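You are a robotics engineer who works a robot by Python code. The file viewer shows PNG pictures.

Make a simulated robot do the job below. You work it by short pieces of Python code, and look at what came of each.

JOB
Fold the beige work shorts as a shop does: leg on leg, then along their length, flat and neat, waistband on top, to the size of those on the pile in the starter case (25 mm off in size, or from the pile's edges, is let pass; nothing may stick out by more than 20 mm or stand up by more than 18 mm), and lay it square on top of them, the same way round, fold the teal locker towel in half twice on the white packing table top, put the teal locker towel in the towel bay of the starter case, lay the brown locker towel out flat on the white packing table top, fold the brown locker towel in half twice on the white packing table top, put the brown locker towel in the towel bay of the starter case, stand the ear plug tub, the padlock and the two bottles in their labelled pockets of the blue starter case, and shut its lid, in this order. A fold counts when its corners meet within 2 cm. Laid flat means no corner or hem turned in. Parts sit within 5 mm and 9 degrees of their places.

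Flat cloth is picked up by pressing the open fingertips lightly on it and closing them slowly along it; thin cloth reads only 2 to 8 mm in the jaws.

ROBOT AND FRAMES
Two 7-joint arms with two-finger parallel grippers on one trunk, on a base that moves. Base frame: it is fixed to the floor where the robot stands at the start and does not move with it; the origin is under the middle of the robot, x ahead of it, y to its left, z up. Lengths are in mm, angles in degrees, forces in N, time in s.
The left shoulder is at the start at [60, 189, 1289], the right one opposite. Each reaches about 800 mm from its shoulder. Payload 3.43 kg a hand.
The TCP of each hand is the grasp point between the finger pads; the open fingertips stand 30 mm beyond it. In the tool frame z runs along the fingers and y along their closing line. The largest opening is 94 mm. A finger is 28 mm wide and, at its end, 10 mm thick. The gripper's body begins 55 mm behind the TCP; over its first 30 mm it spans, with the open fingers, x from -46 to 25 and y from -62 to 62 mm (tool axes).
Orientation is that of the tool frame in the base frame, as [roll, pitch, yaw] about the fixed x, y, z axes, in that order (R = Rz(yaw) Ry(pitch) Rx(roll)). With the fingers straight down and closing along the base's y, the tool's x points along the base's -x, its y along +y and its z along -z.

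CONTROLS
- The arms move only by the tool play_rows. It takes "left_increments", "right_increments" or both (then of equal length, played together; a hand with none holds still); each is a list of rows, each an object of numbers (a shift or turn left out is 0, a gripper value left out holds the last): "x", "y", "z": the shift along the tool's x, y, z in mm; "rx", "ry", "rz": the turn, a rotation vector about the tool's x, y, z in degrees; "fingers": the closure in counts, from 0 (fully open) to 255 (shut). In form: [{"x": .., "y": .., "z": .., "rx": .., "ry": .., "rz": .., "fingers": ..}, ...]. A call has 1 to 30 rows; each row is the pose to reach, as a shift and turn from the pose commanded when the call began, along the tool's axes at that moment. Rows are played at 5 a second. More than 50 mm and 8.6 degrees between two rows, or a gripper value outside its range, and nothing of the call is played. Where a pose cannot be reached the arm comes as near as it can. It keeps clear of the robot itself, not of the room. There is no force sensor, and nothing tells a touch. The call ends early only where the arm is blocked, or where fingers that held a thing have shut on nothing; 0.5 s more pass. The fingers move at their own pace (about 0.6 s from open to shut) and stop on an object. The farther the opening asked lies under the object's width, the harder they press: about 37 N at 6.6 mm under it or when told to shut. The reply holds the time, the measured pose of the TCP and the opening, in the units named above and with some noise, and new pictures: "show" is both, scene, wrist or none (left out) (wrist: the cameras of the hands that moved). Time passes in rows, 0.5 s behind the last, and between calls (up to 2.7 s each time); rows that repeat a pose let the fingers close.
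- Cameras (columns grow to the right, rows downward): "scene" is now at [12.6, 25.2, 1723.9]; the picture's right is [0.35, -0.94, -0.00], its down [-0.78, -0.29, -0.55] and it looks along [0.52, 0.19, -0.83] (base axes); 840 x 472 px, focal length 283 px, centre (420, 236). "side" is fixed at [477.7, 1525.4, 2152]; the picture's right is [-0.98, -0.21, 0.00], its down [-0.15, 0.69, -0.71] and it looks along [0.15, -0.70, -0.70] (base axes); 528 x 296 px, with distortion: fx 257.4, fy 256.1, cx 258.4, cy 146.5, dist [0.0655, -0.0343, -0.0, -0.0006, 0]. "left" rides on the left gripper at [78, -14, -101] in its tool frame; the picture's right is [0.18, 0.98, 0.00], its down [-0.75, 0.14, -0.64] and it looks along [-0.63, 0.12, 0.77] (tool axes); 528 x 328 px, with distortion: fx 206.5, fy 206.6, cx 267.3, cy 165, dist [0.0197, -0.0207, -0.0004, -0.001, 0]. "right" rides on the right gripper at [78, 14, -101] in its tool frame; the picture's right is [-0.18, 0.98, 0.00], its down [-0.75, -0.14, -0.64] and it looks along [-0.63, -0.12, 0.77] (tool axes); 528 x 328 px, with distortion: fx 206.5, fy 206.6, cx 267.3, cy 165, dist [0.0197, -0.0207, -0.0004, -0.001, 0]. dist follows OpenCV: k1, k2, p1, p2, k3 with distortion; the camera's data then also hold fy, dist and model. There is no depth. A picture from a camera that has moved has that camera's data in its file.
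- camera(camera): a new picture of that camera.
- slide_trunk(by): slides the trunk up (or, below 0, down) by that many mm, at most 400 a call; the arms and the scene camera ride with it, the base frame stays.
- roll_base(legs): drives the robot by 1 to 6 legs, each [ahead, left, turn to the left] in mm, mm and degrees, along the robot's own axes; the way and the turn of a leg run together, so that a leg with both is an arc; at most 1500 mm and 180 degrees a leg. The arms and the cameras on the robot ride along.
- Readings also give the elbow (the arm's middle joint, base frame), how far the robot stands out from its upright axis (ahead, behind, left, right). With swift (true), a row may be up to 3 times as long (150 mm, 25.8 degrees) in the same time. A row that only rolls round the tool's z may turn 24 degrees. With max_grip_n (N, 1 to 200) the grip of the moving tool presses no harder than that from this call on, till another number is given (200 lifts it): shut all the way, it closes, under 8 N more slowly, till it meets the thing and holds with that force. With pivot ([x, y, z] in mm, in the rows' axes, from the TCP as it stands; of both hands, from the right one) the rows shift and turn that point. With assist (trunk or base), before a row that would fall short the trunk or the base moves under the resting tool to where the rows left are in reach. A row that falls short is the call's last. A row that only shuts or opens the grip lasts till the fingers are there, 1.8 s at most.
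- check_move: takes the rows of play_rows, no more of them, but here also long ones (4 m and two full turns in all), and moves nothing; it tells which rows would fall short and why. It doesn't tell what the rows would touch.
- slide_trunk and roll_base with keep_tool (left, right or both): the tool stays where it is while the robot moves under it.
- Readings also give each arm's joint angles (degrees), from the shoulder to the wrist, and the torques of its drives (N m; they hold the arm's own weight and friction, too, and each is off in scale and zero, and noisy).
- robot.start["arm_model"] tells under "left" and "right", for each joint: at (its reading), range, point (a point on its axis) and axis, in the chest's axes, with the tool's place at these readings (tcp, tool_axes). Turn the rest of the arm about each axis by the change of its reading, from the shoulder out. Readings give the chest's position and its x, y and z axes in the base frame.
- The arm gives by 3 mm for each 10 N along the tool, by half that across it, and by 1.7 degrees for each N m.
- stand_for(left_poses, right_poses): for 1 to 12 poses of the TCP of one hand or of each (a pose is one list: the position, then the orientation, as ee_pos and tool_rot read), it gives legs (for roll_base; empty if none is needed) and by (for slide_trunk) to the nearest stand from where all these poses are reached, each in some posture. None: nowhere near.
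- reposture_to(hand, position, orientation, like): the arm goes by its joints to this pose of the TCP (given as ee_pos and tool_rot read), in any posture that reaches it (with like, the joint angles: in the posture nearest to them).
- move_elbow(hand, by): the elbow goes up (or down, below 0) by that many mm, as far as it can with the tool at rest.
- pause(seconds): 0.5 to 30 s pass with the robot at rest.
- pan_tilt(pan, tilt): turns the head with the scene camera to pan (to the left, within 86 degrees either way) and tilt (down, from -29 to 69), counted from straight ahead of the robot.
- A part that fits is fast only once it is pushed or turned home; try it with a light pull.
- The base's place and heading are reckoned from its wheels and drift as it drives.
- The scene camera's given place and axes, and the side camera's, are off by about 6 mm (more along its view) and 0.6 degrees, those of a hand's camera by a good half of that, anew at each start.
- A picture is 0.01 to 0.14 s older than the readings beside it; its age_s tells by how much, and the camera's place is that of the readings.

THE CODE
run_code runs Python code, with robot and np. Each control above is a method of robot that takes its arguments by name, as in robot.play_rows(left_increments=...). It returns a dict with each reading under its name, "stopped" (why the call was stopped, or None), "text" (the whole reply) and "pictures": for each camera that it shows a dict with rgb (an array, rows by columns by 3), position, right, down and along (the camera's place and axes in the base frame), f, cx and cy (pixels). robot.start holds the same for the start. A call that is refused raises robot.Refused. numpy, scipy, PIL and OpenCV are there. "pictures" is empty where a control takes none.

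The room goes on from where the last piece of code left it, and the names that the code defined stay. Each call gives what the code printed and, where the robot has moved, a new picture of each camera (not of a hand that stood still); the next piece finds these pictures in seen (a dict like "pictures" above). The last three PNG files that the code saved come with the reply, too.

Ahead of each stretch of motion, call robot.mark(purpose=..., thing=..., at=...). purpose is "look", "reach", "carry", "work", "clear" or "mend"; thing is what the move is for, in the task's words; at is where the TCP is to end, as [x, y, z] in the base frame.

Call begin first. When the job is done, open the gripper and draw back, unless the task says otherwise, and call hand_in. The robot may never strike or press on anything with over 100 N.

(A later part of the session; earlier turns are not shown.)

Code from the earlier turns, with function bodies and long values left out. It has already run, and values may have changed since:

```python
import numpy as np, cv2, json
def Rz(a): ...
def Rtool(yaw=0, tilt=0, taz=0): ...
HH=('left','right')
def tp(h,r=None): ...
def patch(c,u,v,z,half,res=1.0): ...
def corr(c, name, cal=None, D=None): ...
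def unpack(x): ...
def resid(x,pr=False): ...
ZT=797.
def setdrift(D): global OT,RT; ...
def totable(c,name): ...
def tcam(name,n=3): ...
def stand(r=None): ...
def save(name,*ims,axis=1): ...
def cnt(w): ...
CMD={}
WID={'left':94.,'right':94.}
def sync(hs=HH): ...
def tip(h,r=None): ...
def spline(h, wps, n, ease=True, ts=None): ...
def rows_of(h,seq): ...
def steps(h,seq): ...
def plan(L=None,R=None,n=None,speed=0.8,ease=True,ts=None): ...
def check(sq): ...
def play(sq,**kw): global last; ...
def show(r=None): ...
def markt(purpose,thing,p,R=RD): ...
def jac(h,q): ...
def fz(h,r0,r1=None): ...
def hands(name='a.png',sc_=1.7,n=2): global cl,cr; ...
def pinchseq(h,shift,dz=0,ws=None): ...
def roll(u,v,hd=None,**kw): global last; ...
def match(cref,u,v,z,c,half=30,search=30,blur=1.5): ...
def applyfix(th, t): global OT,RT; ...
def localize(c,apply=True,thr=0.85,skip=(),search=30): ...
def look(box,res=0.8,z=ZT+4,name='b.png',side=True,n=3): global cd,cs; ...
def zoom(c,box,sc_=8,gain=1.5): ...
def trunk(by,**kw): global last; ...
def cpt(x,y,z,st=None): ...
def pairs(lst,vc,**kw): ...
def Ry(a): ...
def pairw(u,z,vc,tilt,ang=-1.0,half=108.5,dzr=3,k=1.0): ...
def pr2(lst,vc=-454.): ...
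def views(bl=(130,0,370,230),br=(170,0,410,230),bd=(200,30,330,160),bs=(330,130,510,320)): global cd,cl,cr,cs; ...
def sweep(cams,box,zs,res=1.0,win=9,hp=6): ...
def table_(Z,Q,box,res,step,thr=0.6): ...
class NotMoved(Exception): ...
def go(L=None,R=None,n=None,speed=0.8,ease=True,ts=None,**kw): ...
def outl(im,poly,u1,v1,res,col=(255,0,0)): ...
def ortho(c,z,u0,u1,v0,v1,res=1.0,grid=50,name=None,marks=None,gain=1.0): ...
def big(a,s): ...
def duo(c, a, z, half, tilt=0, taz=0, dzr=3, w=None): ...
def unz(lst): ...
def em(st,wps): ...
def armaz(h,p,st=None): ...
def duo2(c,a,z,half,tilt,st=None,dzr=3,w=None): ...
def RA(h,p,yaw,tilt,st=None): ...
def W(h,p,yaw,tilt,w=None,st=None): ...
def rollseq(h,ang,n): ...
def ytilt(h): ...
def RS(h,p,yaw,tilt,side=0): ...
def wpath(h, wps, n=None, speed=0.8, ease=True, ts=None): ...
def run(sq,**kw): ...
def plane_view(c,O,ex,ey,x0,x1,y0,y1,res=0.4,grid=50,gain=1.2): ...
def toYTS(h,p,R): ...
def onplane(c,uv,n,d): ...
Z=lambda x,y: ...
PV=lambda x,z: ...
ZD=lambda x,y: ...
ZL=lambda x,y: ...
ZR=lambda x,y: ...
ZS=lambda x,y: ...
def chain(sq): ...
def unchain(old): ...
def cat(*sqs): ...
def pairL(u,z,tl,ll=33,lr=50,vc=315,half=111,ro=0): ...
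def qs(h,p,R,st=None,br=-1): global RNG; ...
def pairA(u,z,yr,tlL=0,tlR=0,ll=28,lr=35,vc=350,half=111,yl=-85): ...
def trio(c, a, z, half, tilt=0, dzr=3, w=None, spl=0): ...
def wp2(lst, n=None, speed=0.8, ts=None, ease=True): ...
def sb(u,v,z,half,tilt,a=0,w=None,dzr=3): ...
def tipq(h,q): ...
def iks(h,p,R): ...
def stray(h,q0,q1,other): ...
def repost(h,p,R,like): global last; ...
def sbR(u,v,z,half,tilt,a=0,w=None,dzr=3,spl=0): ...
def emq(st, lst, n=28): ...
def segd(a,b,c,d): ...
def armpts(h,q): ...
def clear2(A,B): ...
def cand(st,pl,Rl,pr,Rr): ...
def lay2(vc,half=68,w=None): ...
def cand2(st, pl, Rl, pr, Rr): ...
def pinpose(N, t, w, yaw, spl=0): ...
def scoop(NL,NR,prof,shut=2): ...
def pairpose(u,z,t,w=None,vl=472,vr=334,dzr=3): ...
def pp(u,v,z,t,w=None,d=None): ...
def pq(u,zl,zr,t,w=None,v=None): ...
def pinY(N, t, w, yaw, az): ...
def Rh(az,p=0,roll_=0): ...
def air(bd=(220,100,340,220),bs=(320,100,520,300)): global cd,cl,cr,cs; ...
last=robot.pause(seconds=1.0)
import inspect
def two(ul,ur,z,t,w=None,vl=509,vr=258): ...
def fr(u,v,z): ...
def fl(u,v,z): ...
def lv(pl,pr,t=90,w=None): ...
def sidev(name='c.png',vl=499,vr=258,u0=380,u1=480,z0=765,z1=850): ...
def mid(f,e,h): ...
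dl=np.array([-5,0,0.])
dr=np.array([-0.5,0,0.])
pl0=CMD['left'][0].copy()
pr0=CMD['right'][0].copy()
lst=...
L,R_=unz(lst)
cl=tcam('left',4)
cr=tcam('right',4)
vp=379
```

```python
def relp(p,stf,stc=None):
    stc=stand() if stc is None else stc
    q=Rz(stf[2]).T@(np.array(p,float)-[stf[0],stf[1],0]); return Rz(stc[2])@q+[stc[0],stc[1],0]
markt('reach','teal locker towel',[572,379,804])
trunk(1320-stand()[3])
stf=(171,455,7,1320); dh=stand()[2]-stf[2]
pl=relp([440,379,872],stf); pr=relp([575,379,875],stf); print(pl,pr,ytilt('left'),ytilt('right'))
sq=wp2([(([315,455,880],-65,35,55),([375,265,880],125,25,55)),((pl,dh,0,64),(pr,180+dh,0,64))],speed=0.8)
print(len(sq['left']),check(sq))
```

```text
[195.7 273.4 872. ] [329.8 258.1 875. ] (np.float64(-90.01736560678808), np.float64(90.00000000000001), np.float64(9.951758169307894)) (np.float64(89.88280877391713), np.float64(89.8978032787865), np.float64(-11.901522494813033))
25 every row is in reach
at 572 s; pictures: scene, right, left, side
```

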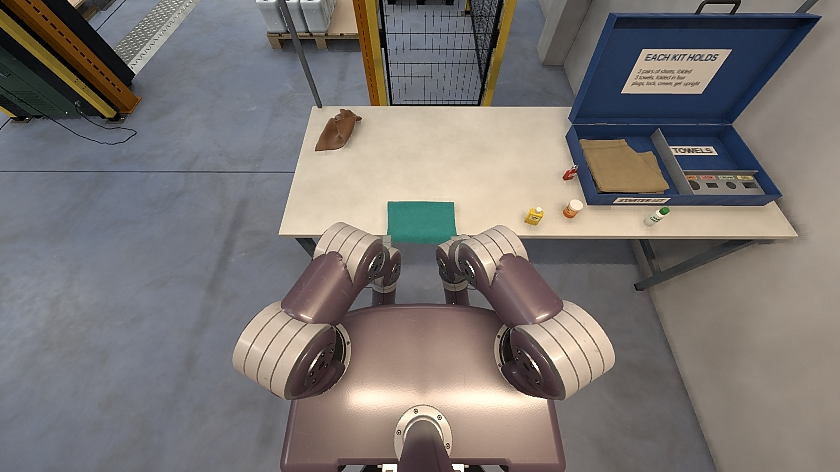

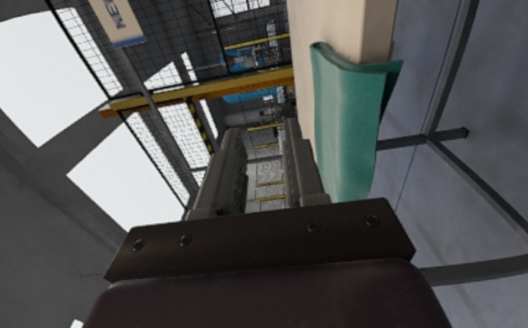

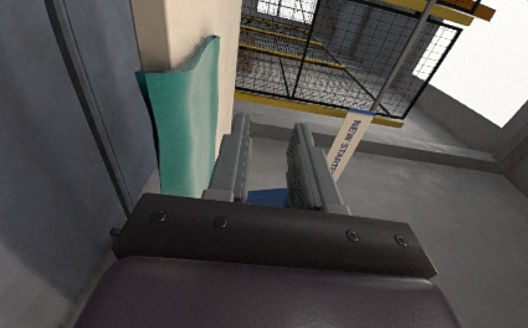

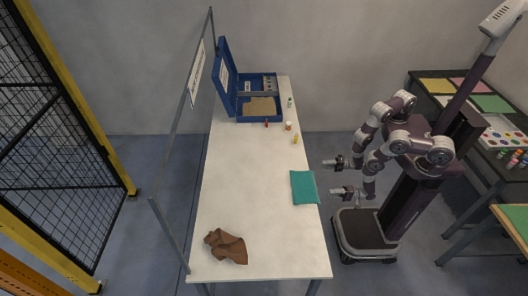

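```python
def clr(sq,step=3):
    st=stand(); n=len(sq['left']); out=[]
    for i in list(range(step-1,n-1,step))+[n-1]:
        a=sq['left'][i]; b=sq['right'][i]; c=cand(st,a[0],a[1],b[0],b[1])
        out.append(c if isinstance(c,str) else (int(c[2]),int(c[0][5]),int(c[1][5])))
    return out
cc=clr(sq); print(cc)
if min(c[0] for c in cc)>=120:
    run(sq); roll(*stf[:3]); cs=localize(tcam('scene',4),search=45,skip=('shNL',)); sync(); show()
    cl=tcam('left',3);cr=tcam('right',3)
    save('c.png',ortho(cl,ZT+5,390,630,230,540,0.35,20),ortho(cr,ZT+7,390,630,230,540,0.35,20))
```

```text
[(189, -101, -101), (210, -91, -89), (232, -75, -69), (232, -56, -46), (207, -36, -24), (169, -17, -9), (140, -1, 0), (131, 10, 5), (132, 13, 6)]
STOPPED stopped in row 25 (right hand): the arm was blocked; the commanded pose is now the measured one
Traceback (most recent call last):
  File "code257", line 9, in <module>
    run(sq); roll(*stf[:3]); cs=localize(tcam('scene',4),search=45,skip=('shNL',)); sync(); show()
    ~~~^^^^
  File "code94", line 30, in run
    if not play(sq,**kw): raise NotMoved('stopped: '+str(last['stopped']))
                          ^^^^^^^^^^^^^^^^^^^^^^^^^^^^^^^^^^^^^^^^^^^^^^^^
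NotMoved: stopped: stopped in row 25 (right hand): the arm was blocked; the commanded pose is now the measured one
at 578 s; pictures: scene, right, left, side
```

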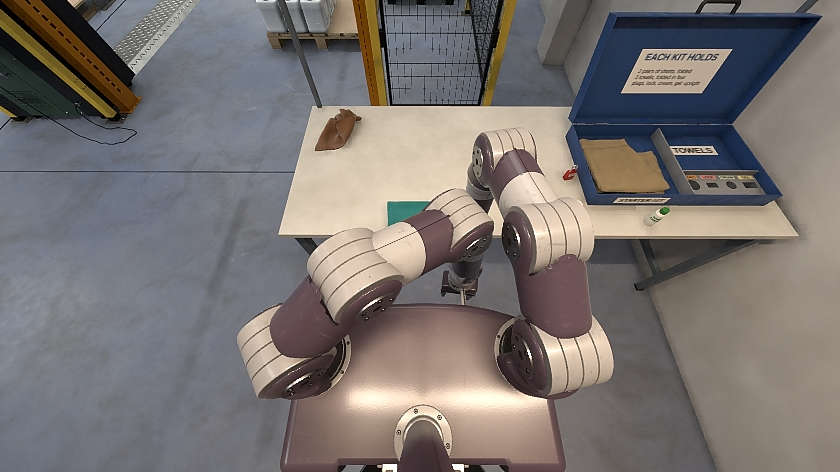

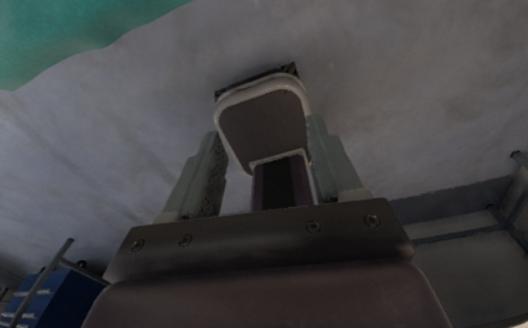

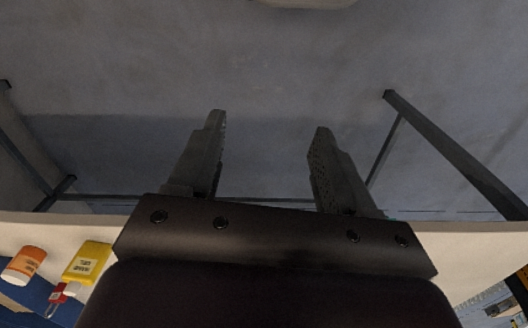

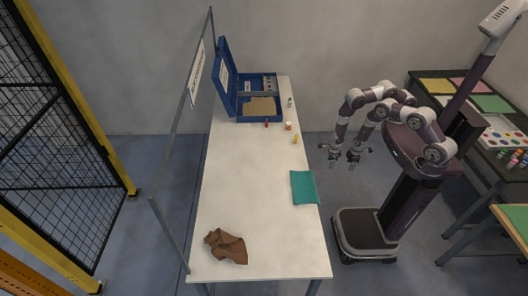

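```python
show(); print(ytilt('left'),ytilt('right'))
print('clear',clear2(armpts('left',np.array(last['left_joint angles'])),armpts('right',np.array(last['right_joint angles']))))
print(last['text'])
```

```text
t 577.9 stop stopped in row 25 (right hand): the arm was blocked; the commanded pose is now the measured one stand [ -62.9  379.6    0.5 1316.9]
  left tip [201.2 280.6 872.4] err [0. 0. 0.] z [0.01, -0.0, -1.0] w 63.6 q [-55.6, 54.4, 36.2, 83.1, -2.7, 5.9, 49.7] tq [-1.72, -13.06, -10.09, -0.92, 0.09, -0.05, 0.0]
  right tip [331.8 257.  875.6] err [0. 0. 0.] z [0.01, 0.0, -1.0] w 62.6 q [-10.8, 57.8, 27.1, 94.3, -0.6, 0.2, -159.7] tq [-1.69, -13.01, -5.39, -1.04, -0.14, -0.03, 0.04]
(np.float64(-8.217365606788064), np.float64(0.20858013409503898), np.float64(0.21562590997419176)) (np.float64(171.38350706426218), np.float64(0.5381631600851595), np.float64(0.019478421070277377))
clear [[110, 154, 320], [110, 131, 132], [286, 131, 132]]
clock: 577.9
left_ee_pos: [129.0, 341.0, 902.4]
left_tool_rot: [-180.0, 0.3, -175.9]
left_width: 63.6
left_joint angles: [-55.6, 54.4, 36.2, 83.1, -2.7, 5.9, 49.7]
left_joint torques: [-1.72, -13.06, -10.09, -0.92, 0.09, -0.05, 0.0]
left_elbow: [79.0, 384.8, 1374.0]
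right_ee_pos: [261.5, 345.6, 905.6]
right_tool_rot: [-179.8, -0.5, 3.7]
right_width: 62.6
right_joint angles: [-10.8, 57.8, 27.1, 94.3, -0.6, 0.2, -159.7]
right_joint torques: [-1.69, -13.01, -5.39, -1.04, -0.14, -0.03, 0.04]
right_elbow: [222.0, 330.2, 1381.9]
left joints allow a turn about the tool's z of: [10.0, -120.0]
right joints allow a turn about the tool's z of: [360.0, -170.0]
trunk travel left (down, up): [-889.0, 101.0]
robot x, y, heading: [-150.0, 381.3, 12.8]
stands out: [490.0, 240.0, 280.0, 270.0]
chest position: [-146.4, 382.6, 1316.9]
chest axes: [[0.9756, 0.2197, -0.0016], [-0.2197, 0.9756, 0.0008], [0.0018, -0.0004, 1.0]]
head pan, tilt: [-0.1, 62.1]
stopped in row 25 (right hand): the arm was blocked; the commanded pose is now the measured one
at 578 s; pictures: none, as the robot has not moved
```

```python
WID['left']=WID['right']=64
for st in [(171,455,7,1317),(171,440,7,1317),(171,425,7,1317),(150,440,7,1317),(130,440,7,1317),(171,420,12,1317),(171,455,2,1317)]:
    print(st,[cand(st,[ul,vp,z],Rtool(0),[ur,vp,z+2],Rtool(180))[2] for ul,ur,z in [(440,575,872),(436,572,805),(483,620,803),(483,620,930)]],cand(st,[483,vp,803],Rtool(0),[620,vp,805],Rtool(180))[:2])
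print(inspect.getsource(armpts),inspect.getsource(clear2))
```

```text
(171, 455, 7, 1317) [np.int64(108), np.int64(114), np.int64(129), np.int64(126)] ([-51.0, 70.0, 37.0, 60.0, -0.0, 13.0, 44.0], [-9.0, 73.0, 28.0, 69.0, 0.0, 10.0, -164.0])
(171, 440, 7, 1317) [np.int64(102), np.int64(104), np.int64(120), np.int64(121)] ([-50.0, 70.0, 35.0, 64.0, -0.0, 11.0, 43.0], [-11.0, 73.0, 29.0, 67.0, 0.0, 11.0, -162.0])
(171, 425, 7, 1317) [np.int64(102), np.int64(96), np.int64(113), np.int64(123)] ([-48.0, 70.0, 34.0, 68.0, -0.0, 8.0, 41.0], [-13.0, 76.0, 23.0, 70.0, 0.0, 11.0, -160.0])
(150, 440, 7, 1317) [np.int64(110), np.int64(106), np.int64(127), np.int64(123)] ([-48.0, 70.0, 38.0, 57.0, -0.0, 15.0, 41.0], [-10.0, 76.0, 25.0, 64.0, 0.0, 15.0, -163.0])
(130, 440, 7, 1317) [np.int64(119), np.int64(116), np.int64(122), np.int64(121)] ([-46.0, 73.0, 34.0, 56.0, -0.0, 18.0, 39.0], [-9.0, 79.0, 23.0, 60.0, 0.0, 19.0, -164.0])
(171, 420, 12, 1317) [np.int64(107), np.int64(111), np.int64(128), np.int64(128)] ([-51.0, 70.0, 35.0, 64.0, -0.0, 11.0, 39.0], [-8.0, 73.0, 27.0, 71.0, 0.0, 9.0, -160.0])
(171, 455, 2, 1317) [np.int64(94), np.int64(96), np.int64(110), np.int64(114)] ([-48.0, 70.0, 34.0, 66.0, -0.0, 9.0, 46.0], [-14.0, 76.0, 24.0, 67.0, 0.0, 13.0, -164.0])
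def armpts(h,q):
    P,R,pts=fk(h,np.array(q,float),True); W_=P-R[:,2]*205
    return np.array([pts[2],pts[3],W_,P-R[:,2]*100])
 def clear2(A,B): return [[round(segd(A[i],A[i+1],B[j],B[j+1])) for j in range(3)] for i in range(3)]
at 578 s; pictures: none, as the robot has not moved
```

```python
best=None
for st in [(125,450,8,1317),(125,440,10,1317),(140,450,9,1317),(125,460,6,1317),(140,430,12,1317)]:
    r=[cand(st,[ul,vp,z],Rtool(0),[ur,vp,z+2],Rtool(180)) for ul,ur,z in [(436,572,850),(436,572,805),(483,620,803),(483,620,930)]]
    c=[int(x[2]) for x in r]; print(st,c,r[2][:2])
    if best is None or min(c)>best[0]: best=(min(c),st)
print(best)
roll(*best[1][:3]); cs=localize(tcam('scene',4),search=45,skip=('shNL',)); sync(); show()
cl=tcam('left',3);cr=tcam('right',3)
save('c.png',ortho(cl,ZT+5,390,630,230,540,0.35,20),ortho(cr,ZT+7,390,630,230,540,0.35,20))
look((380,680,200,580),0.5,side=False)
```

```text
(125, 450, 8, 1317) [123, 128, 124, 122] ([-47.0, 76.0, 30.0, 55.0, -0.0, 20.0, 39.0], [-7.0, 79.0, 22.0, 60.0, 0.0, 19.0, -165.0])
(125, 440, 10, 1317) [125, 130, 124, 124] ([-48.0, 73.0, 38.0, 47.0, -0.0, 22.0, 38.0], [-6.0, 76.0, 29.0, 56.0, 0.0, 19.0, -164.0])
(140, 450, 9, 1317) [119, 123, 128, 127] ([-49.0, 73.0, 35.0, 53.0, -0.0, 19.0, 40.0], [-6.0, 76.0, 25.0, 64.0, 0.0, 15.0, -165.0])
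(125, 460, 6, 1317) [122, 126, 121, 121] ([-47.0, 76.0, 30.0, 55.0, -0.0, 20.0, 41.0], [-8.0, 79.0, 23.0, 58.0, 0.0, 20.0, -166.0])
(140, 430, 12, 1317) [119, 123, 129, 127] ([-49.0, 73.0, 34.0, 55.0, -0.0, 18.0, 37.0], [-6.0, 76.0, 25.0, 66.0, 0.0, 14.0, -162.0])
(124, (125, 440, 10, 1317))
too few landmarks ['towR 0.98'] [[ 870.4 -919.5]] [[ 875. -916.]]
t 580.8 stop None stand [ 127.5  442.5    9.3 1317.1]
  left tip [405.2 382.3 872.1] err [0. 0. 0.] z [0.01, -0.0, -1.0] w 63.6 q [-55.5, 49.2, 46.8, 74.8, -1.6, 8.7, 48.5] tq [-1.49, -13.4, -9.06, -0.94, -0.03, -0.06, 0.08]
  right tip [537.5 379.8 874.8] err [0. 0. 0.] z [0.01, 0.0, -1.0] w 62.6 q [-10.8, 57.9, 27.0, 94.3, -0.4, 0.2, -159.9] tq [-0.91, -13.22, -4.82, -1.06, -0.14, 0.05, -0.01]
at 581 s; pictures: scene, right, left, side, c.png, b.png
```

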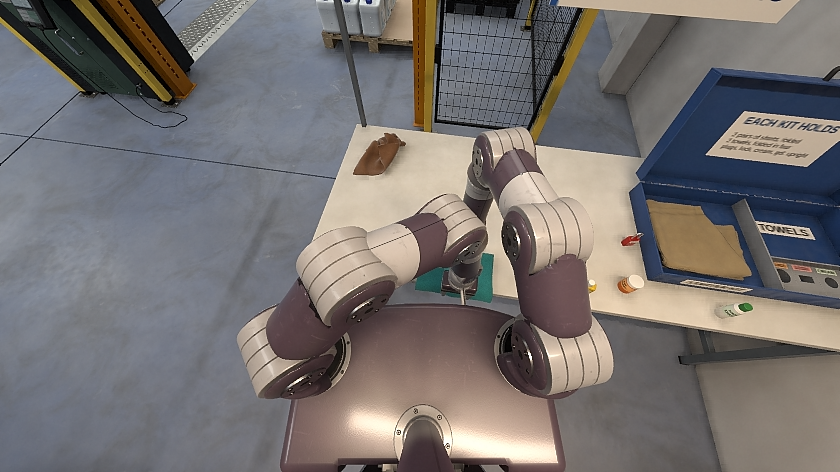

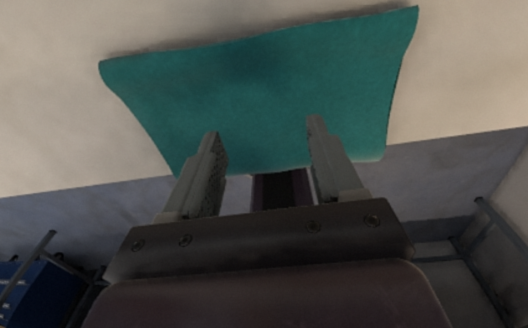

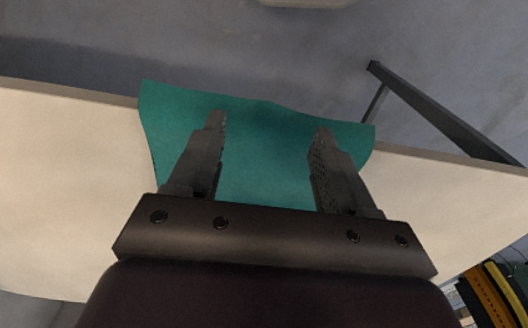

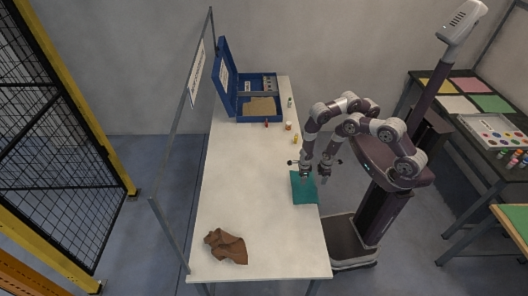

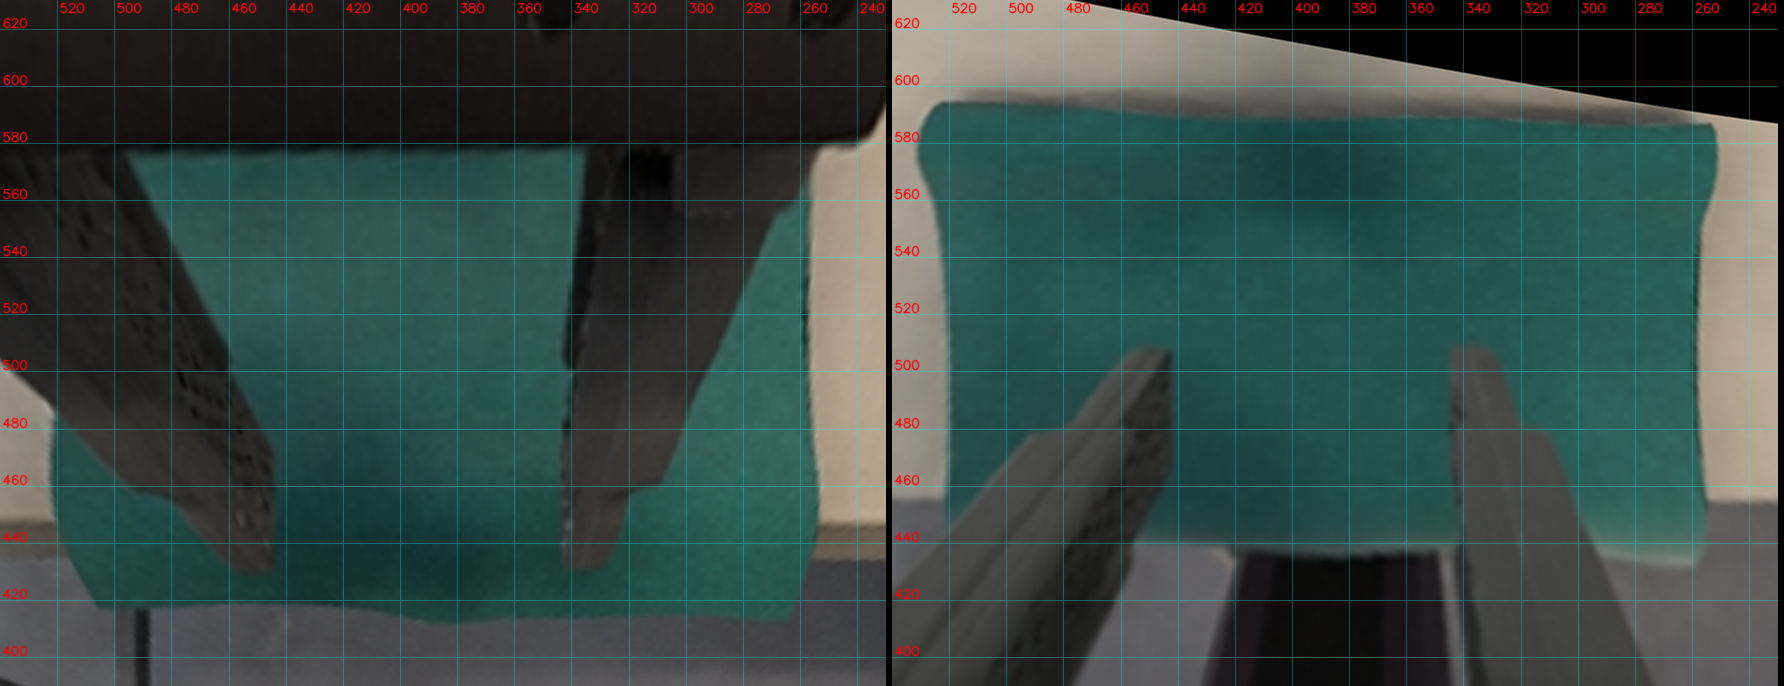

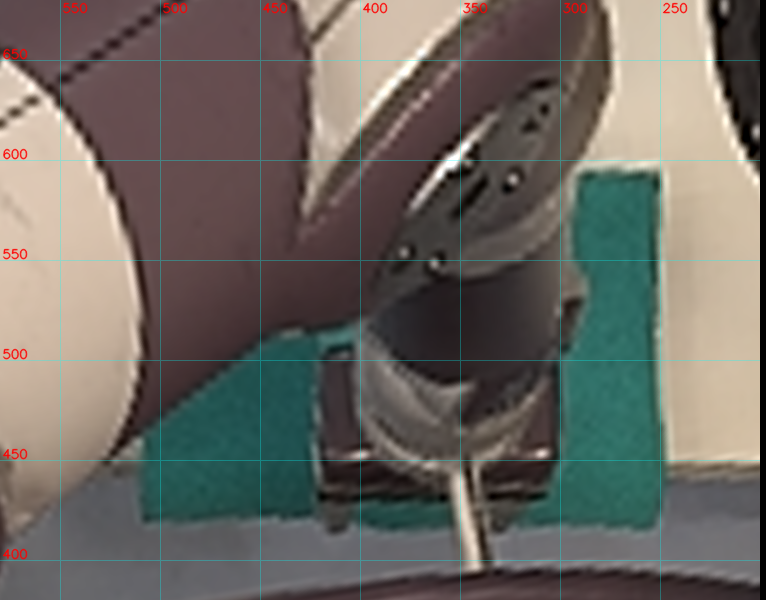

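```python
vp=381; R0=Rtool(0); R180=Rtool(180)
markt('reach','teal locker towel',[619,vp,803.5],R180)
go([([425,vp,858],R0,64),([435,vp,842],R0,64),([435,vp,836],R0,64)],[([560,vp,850],R180,64),([571,vp,815],R180,64),([571,vp,803.5],R180,64)],n=7)
go([([483,vp,830],R0,64)],[([619,vp,803.5],R180,64)],n=6); show()
cl=tcam('left',3);cr=tcam('right',3)
save('c.png',ortho(cl,ZT+6,430,670,230,540,0.35,20),ortho(cr,ZT+9,430,670,230,540,0.35,20))
look((380,680,200,580),0.5,side=True)
save('a.png',big(cl['rgb'][20:200],3.4))
```

```text
t 584.8 stop None stand [ 127.4  442.4    9.3 1317.1]
  left tip [482.  381.  831.2] err [-1.   0.   1.2] z [0.0, -0.0, -1.0] w 63.6 q [-47.6, 66.1, 37.0, 58.2, -0.2, 18.4, 38.6] tq [-0.98, -14.62, -9.81, -1.06, -0.02, -0.02, 0.09]
  right tip [617.5 380.5 807.9] err [-1.5 -0.5  4.4] z [0.0, 0.01, -1.0] w 62.6 q [-6.9, 79.0, 17.4, 68.3, 1.0, 15.1, -164.7] tq [-0.25, -12.63, -5.48, -2.85, -0.25, -0.64, 0.13]
at 585 s; pictures: scene, right, left, side, c.png, b.png, a.png
```

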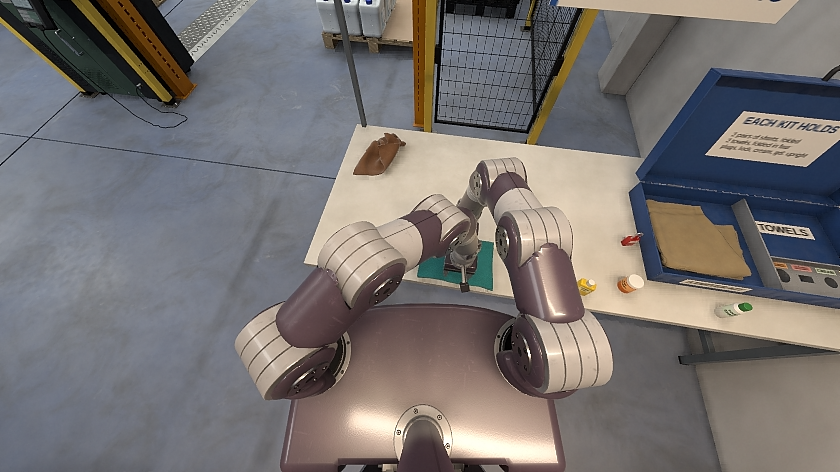

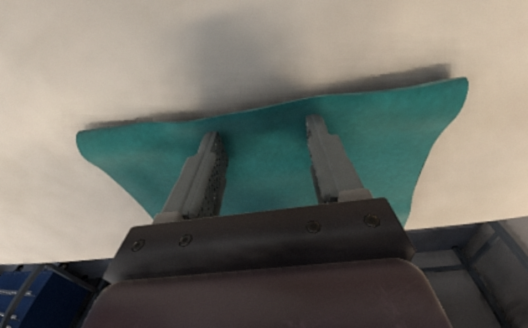

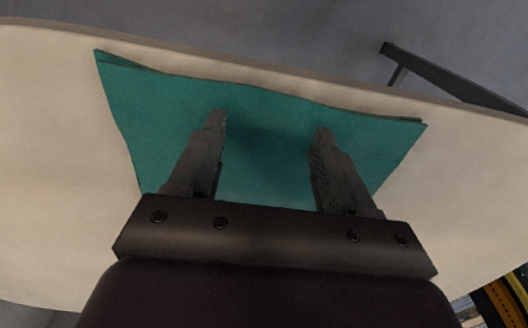

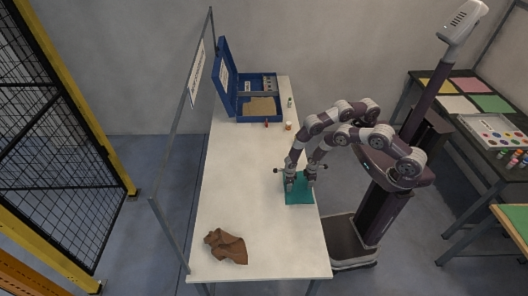

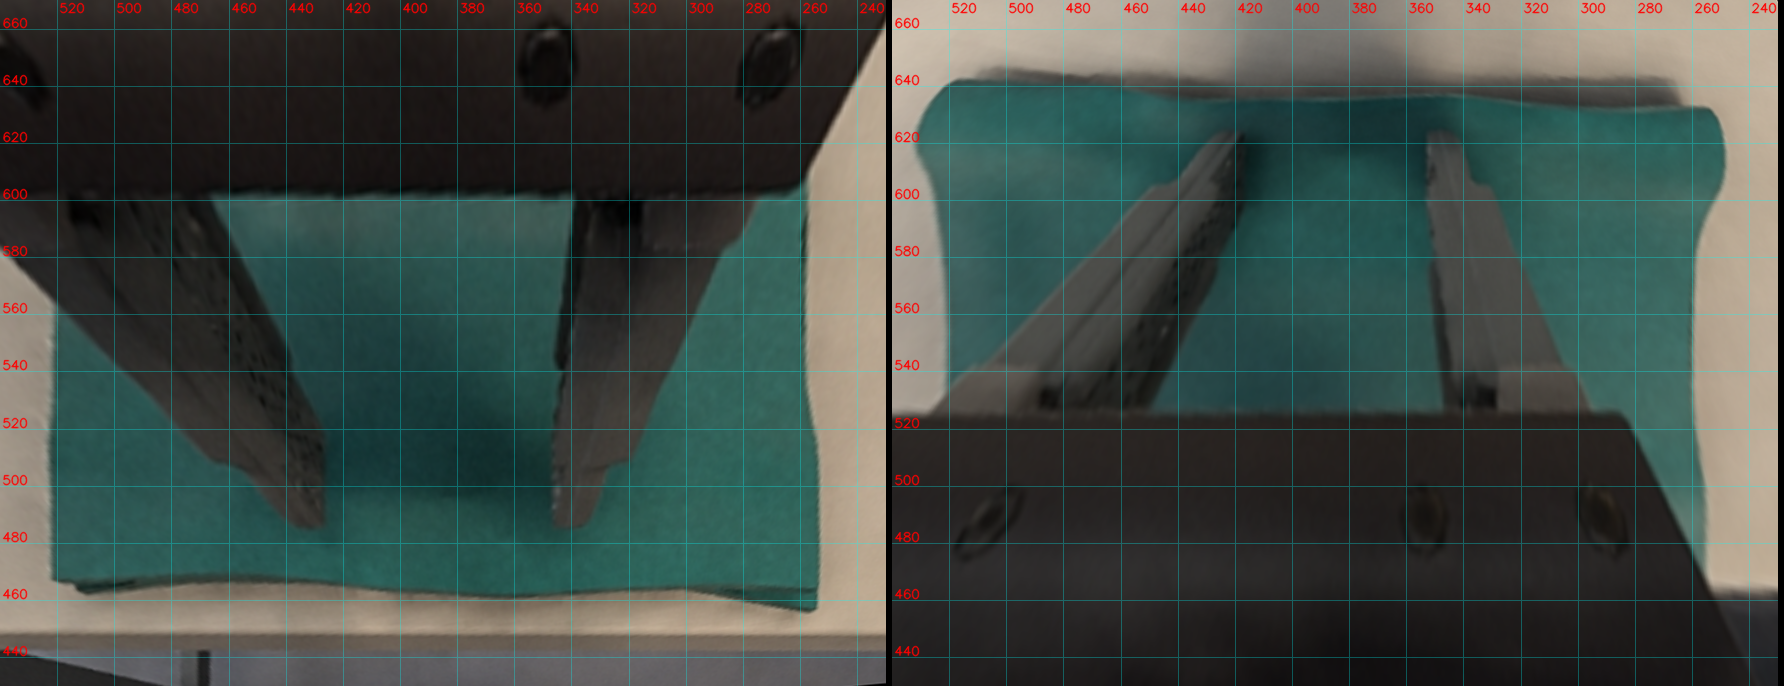

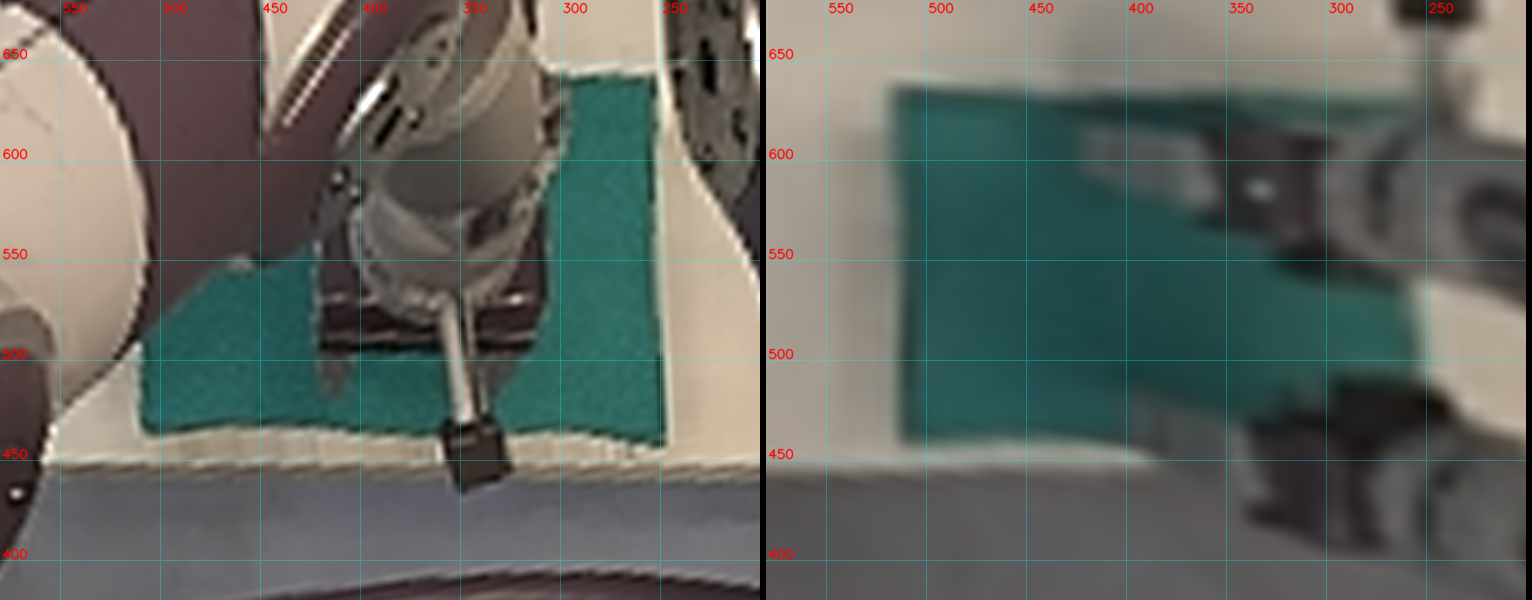

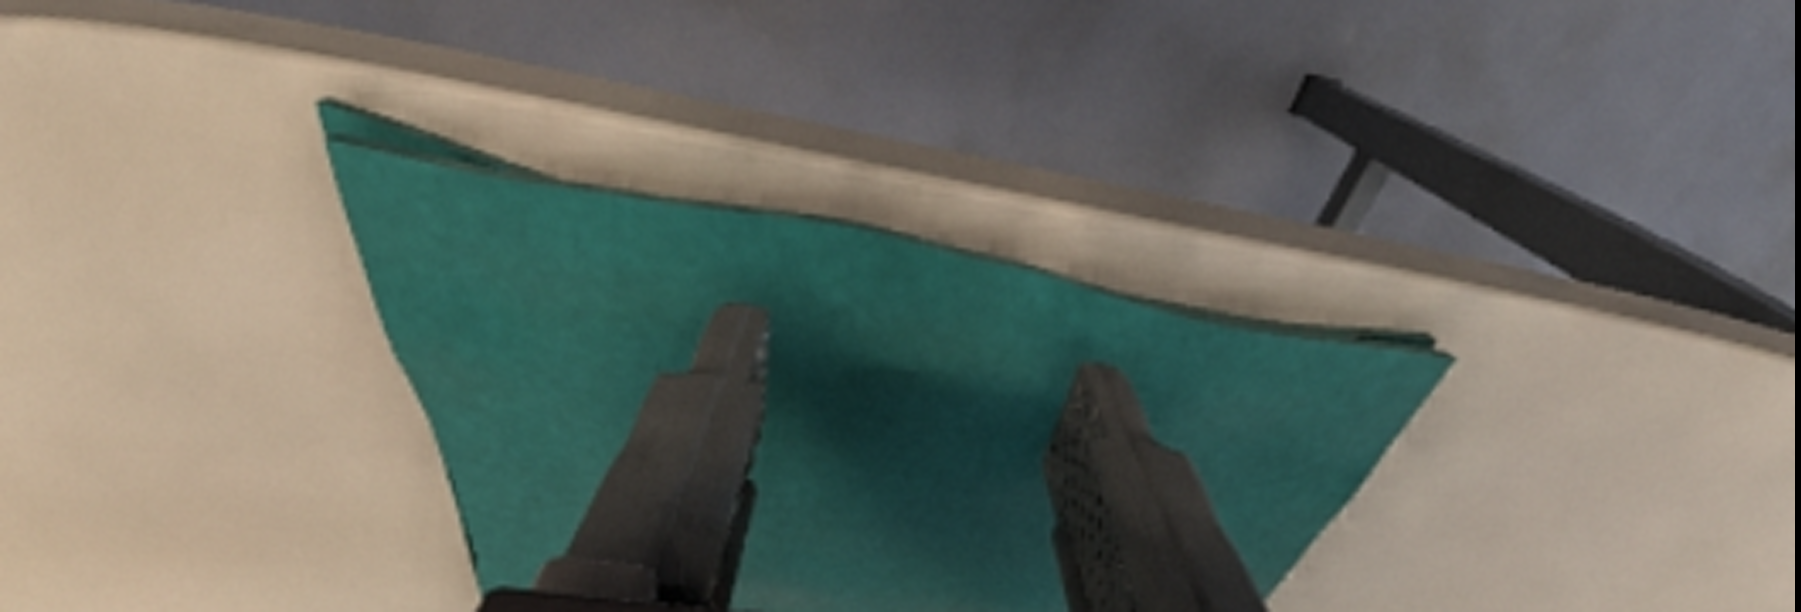

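```python
markt('work','teal locker towel',[551,379,802])
sq={'left':spline('left',[([483,378,812],R0,64),([483,378,801],R0,64)],4),'right':spline('right',[([619,vp,803],R180,64)],4)}
old=chain(sq); s2={h:pinchseq(h,[0,0,0]) for h in HH}; unchain(old)
run(cat(sq,s2)); show()
cl=tcam('left',3);cr=tcam('right',3)
save('c.png',ortho(cl,ZT+6,430,670,230,540,0.35,20),ortho(cr,ZT+9,430,670,230,540,0.35,20))
save('a.png',zoom(cl,(180,60,360,200),5),zoom(cr,(170,60,350,200),5))
```

```text
STOPPED stopped in row 12 (right hand): the held thing left the tool; the commanded pose is now the measured one
Traceback (most recent call last):
  File "code262", line 4, in <module>
    run(cat(sq,s2)); show()
    ~~~^^^^^^^^^^^^
  File "code94", line 30, in run
    if not play(sq,**kw): raise NotMoved('stopped: '+str(last['stopped']))
                          ^^^^^^^^^^^^^^^^^^^^^^^^^^^^^^^^^^^^^^^^^^^^^^^^
NotMoved: stopped: stopped in row 12 (right hand): the held thing left the tool; the commanded pose is now the measured one
at 590 s; pictures: scene, right, left, side
```

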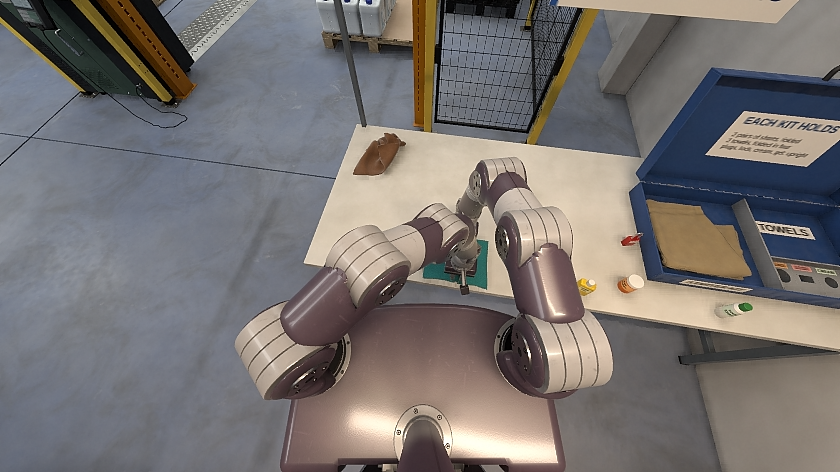

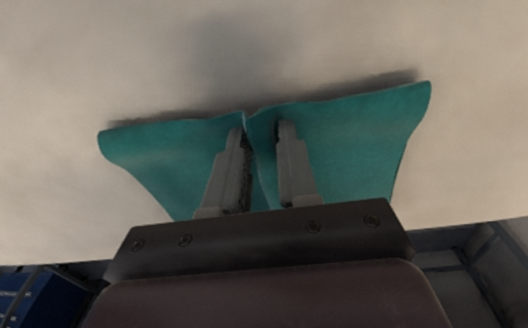

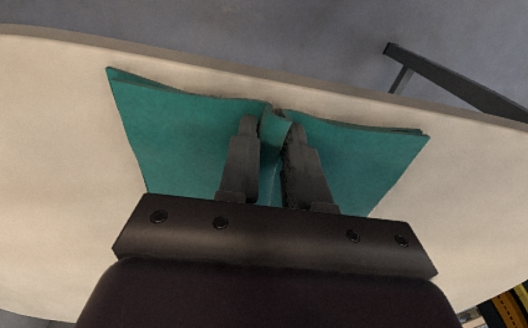

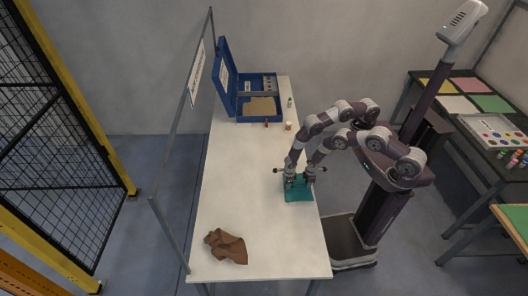

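```python
show()
cl=tcam('left',4);cr=tcam('right',4)
save('c.png',ortho(cl,ZT+6,430,670,230,540,0.35,20),ortho(cr,ZT+9,430,670,230,540,0.35,20))
save('a.png',zoom(cl,(210,80,340,210),7),zoom(cr,(195,80,325,210),7))
```

```text
t 589.9 stop stopped in row 12 (right hand): the held thing left the tool; the commanded pose is now the measured one stand [ 127.4  442.4    9.3 1316.9]
  left tip [482.9 377.6 805.1] err [0. 0. 0.] z [0.01, -0.0, -1.0] w 21.4 q [-48.0, 72.3, 35.0, 53.7, -0.5, 18.7, 39.3] tq [-0.51, -13.87, -8.75, -1.49, -0.1, -0.03, 0.09]
  right tip [619.2 381.7 808.7] err [0. 0. 0.] z [0.0, 0.0, -1.0] w 24.1 q [-7.1, 78.9, 17.4, 68.3, 0.2, 15.1, -163.7] tq [-1.07, -13.73, -5.19, -1.82, -0.21, -0.12, 0.06]
at 590 s; pictures: c.png, a.png
```

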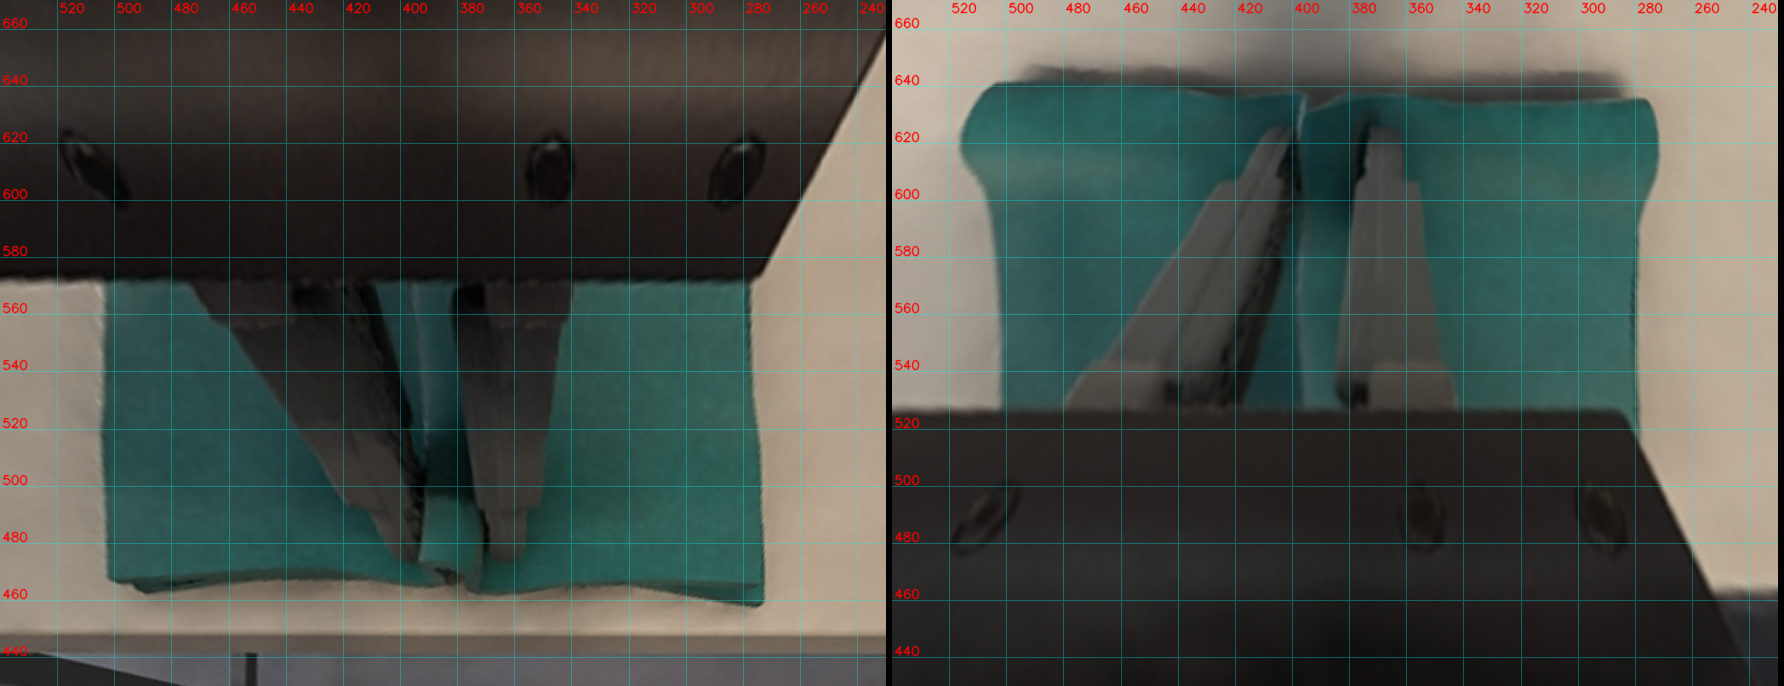

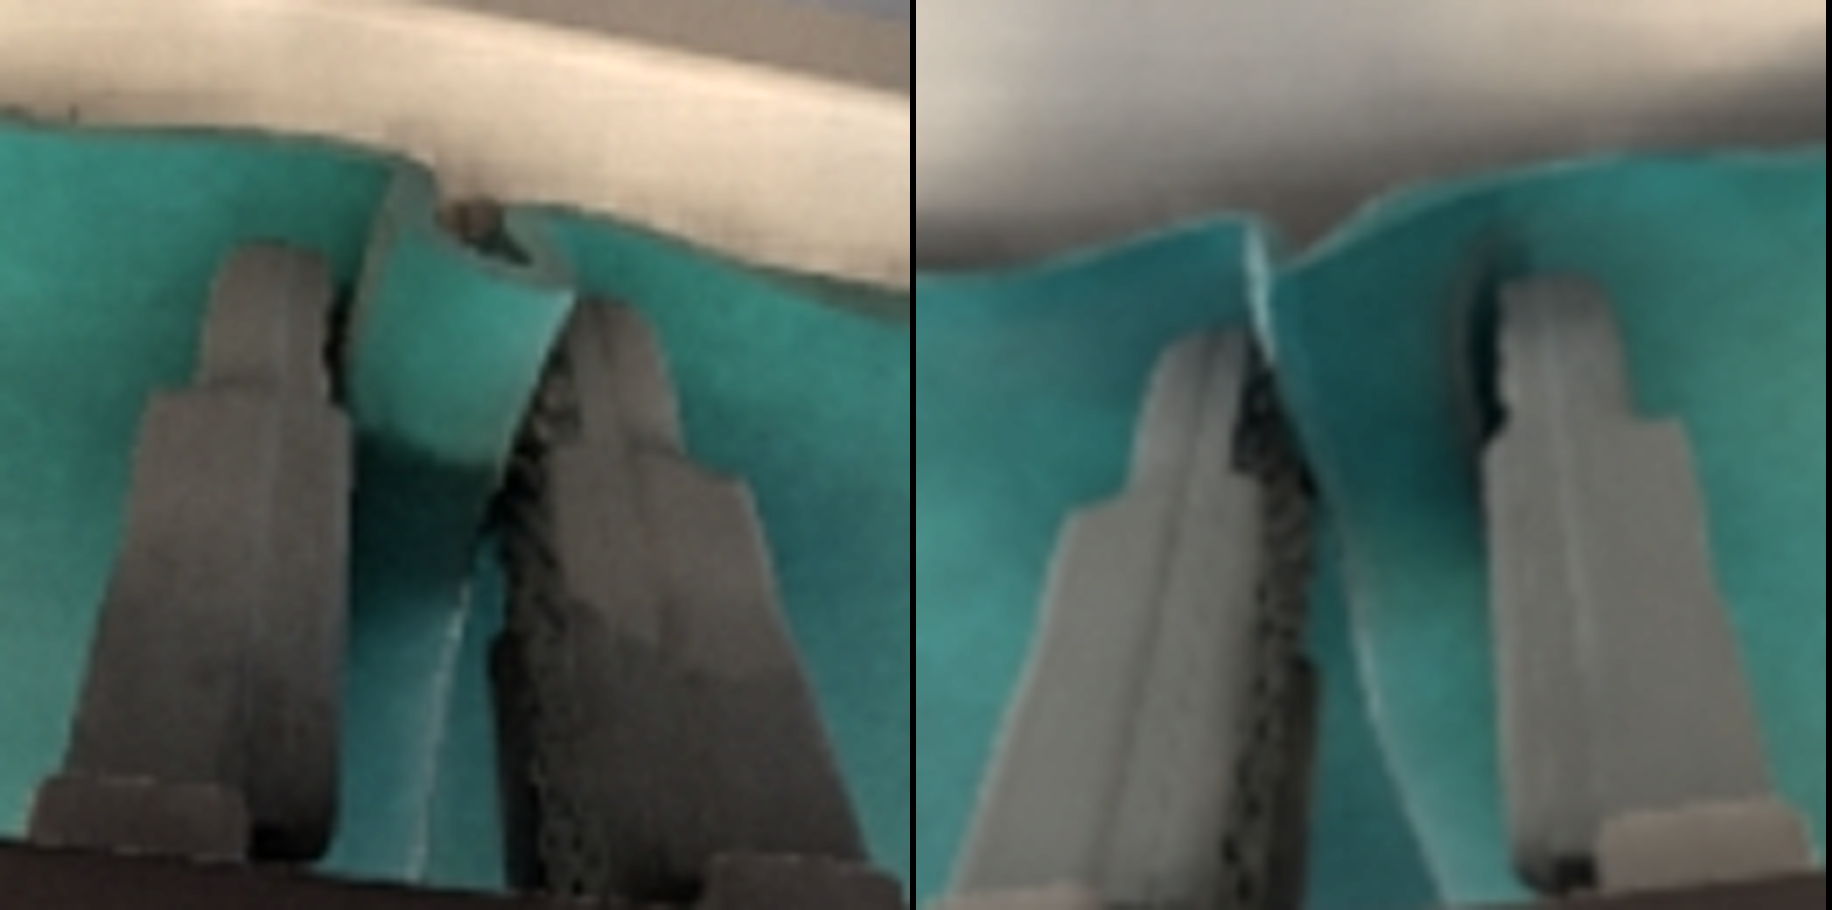

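```python
sq={'left':[(np.array([483,378,803.5]),R0,w) for w in (21,17,12,6,0,0,0)],'right':[(np.array([619,381,806.8]),R180,w) for w in (24,19,13,6,0,0,0)]}
run(sq); show()
cl=tcam('left',4);cr=tcam('right',4)
save('c.png',ortho(cl,ZT+6,430,670,230,540,0.35,20),ortho(cr,ZT+9,430,670,230,540,0.35,20))
save('a.png',zoom(cl,(210,80,340,210),7),zoom(cr,(195,80,325,210),7))
```

```text
t 592.4 stop None stand [ 127.4  442.4    9.3 1317.2]
  left tip [483.4 378.1 804.3] err [0.4 0.1 0.8] z [0.0, -0.0, -1.0] w 11.9 q [-47.8, 72.7, 34.7, 53.3, -0.3, 19.0, 38.7] tq [-0.2, -12.89, -7.78, -1.14, 0.14, -0.03, 0.05]
  right tip [619.2 381.  808.2] err [0.2 0.  1.4] z [-0.0, 0.0, -1.0] w 11.2 q [-6.9, 79.4, 17.0, 67.7, 0.3, 15.8, -164.2] tq [-0.66, -11.96, -5.0, -2.9, -0.19, -0.27, -0.16]
at 592 s; pictures: scene, right, left, side, c.png, a.png
```

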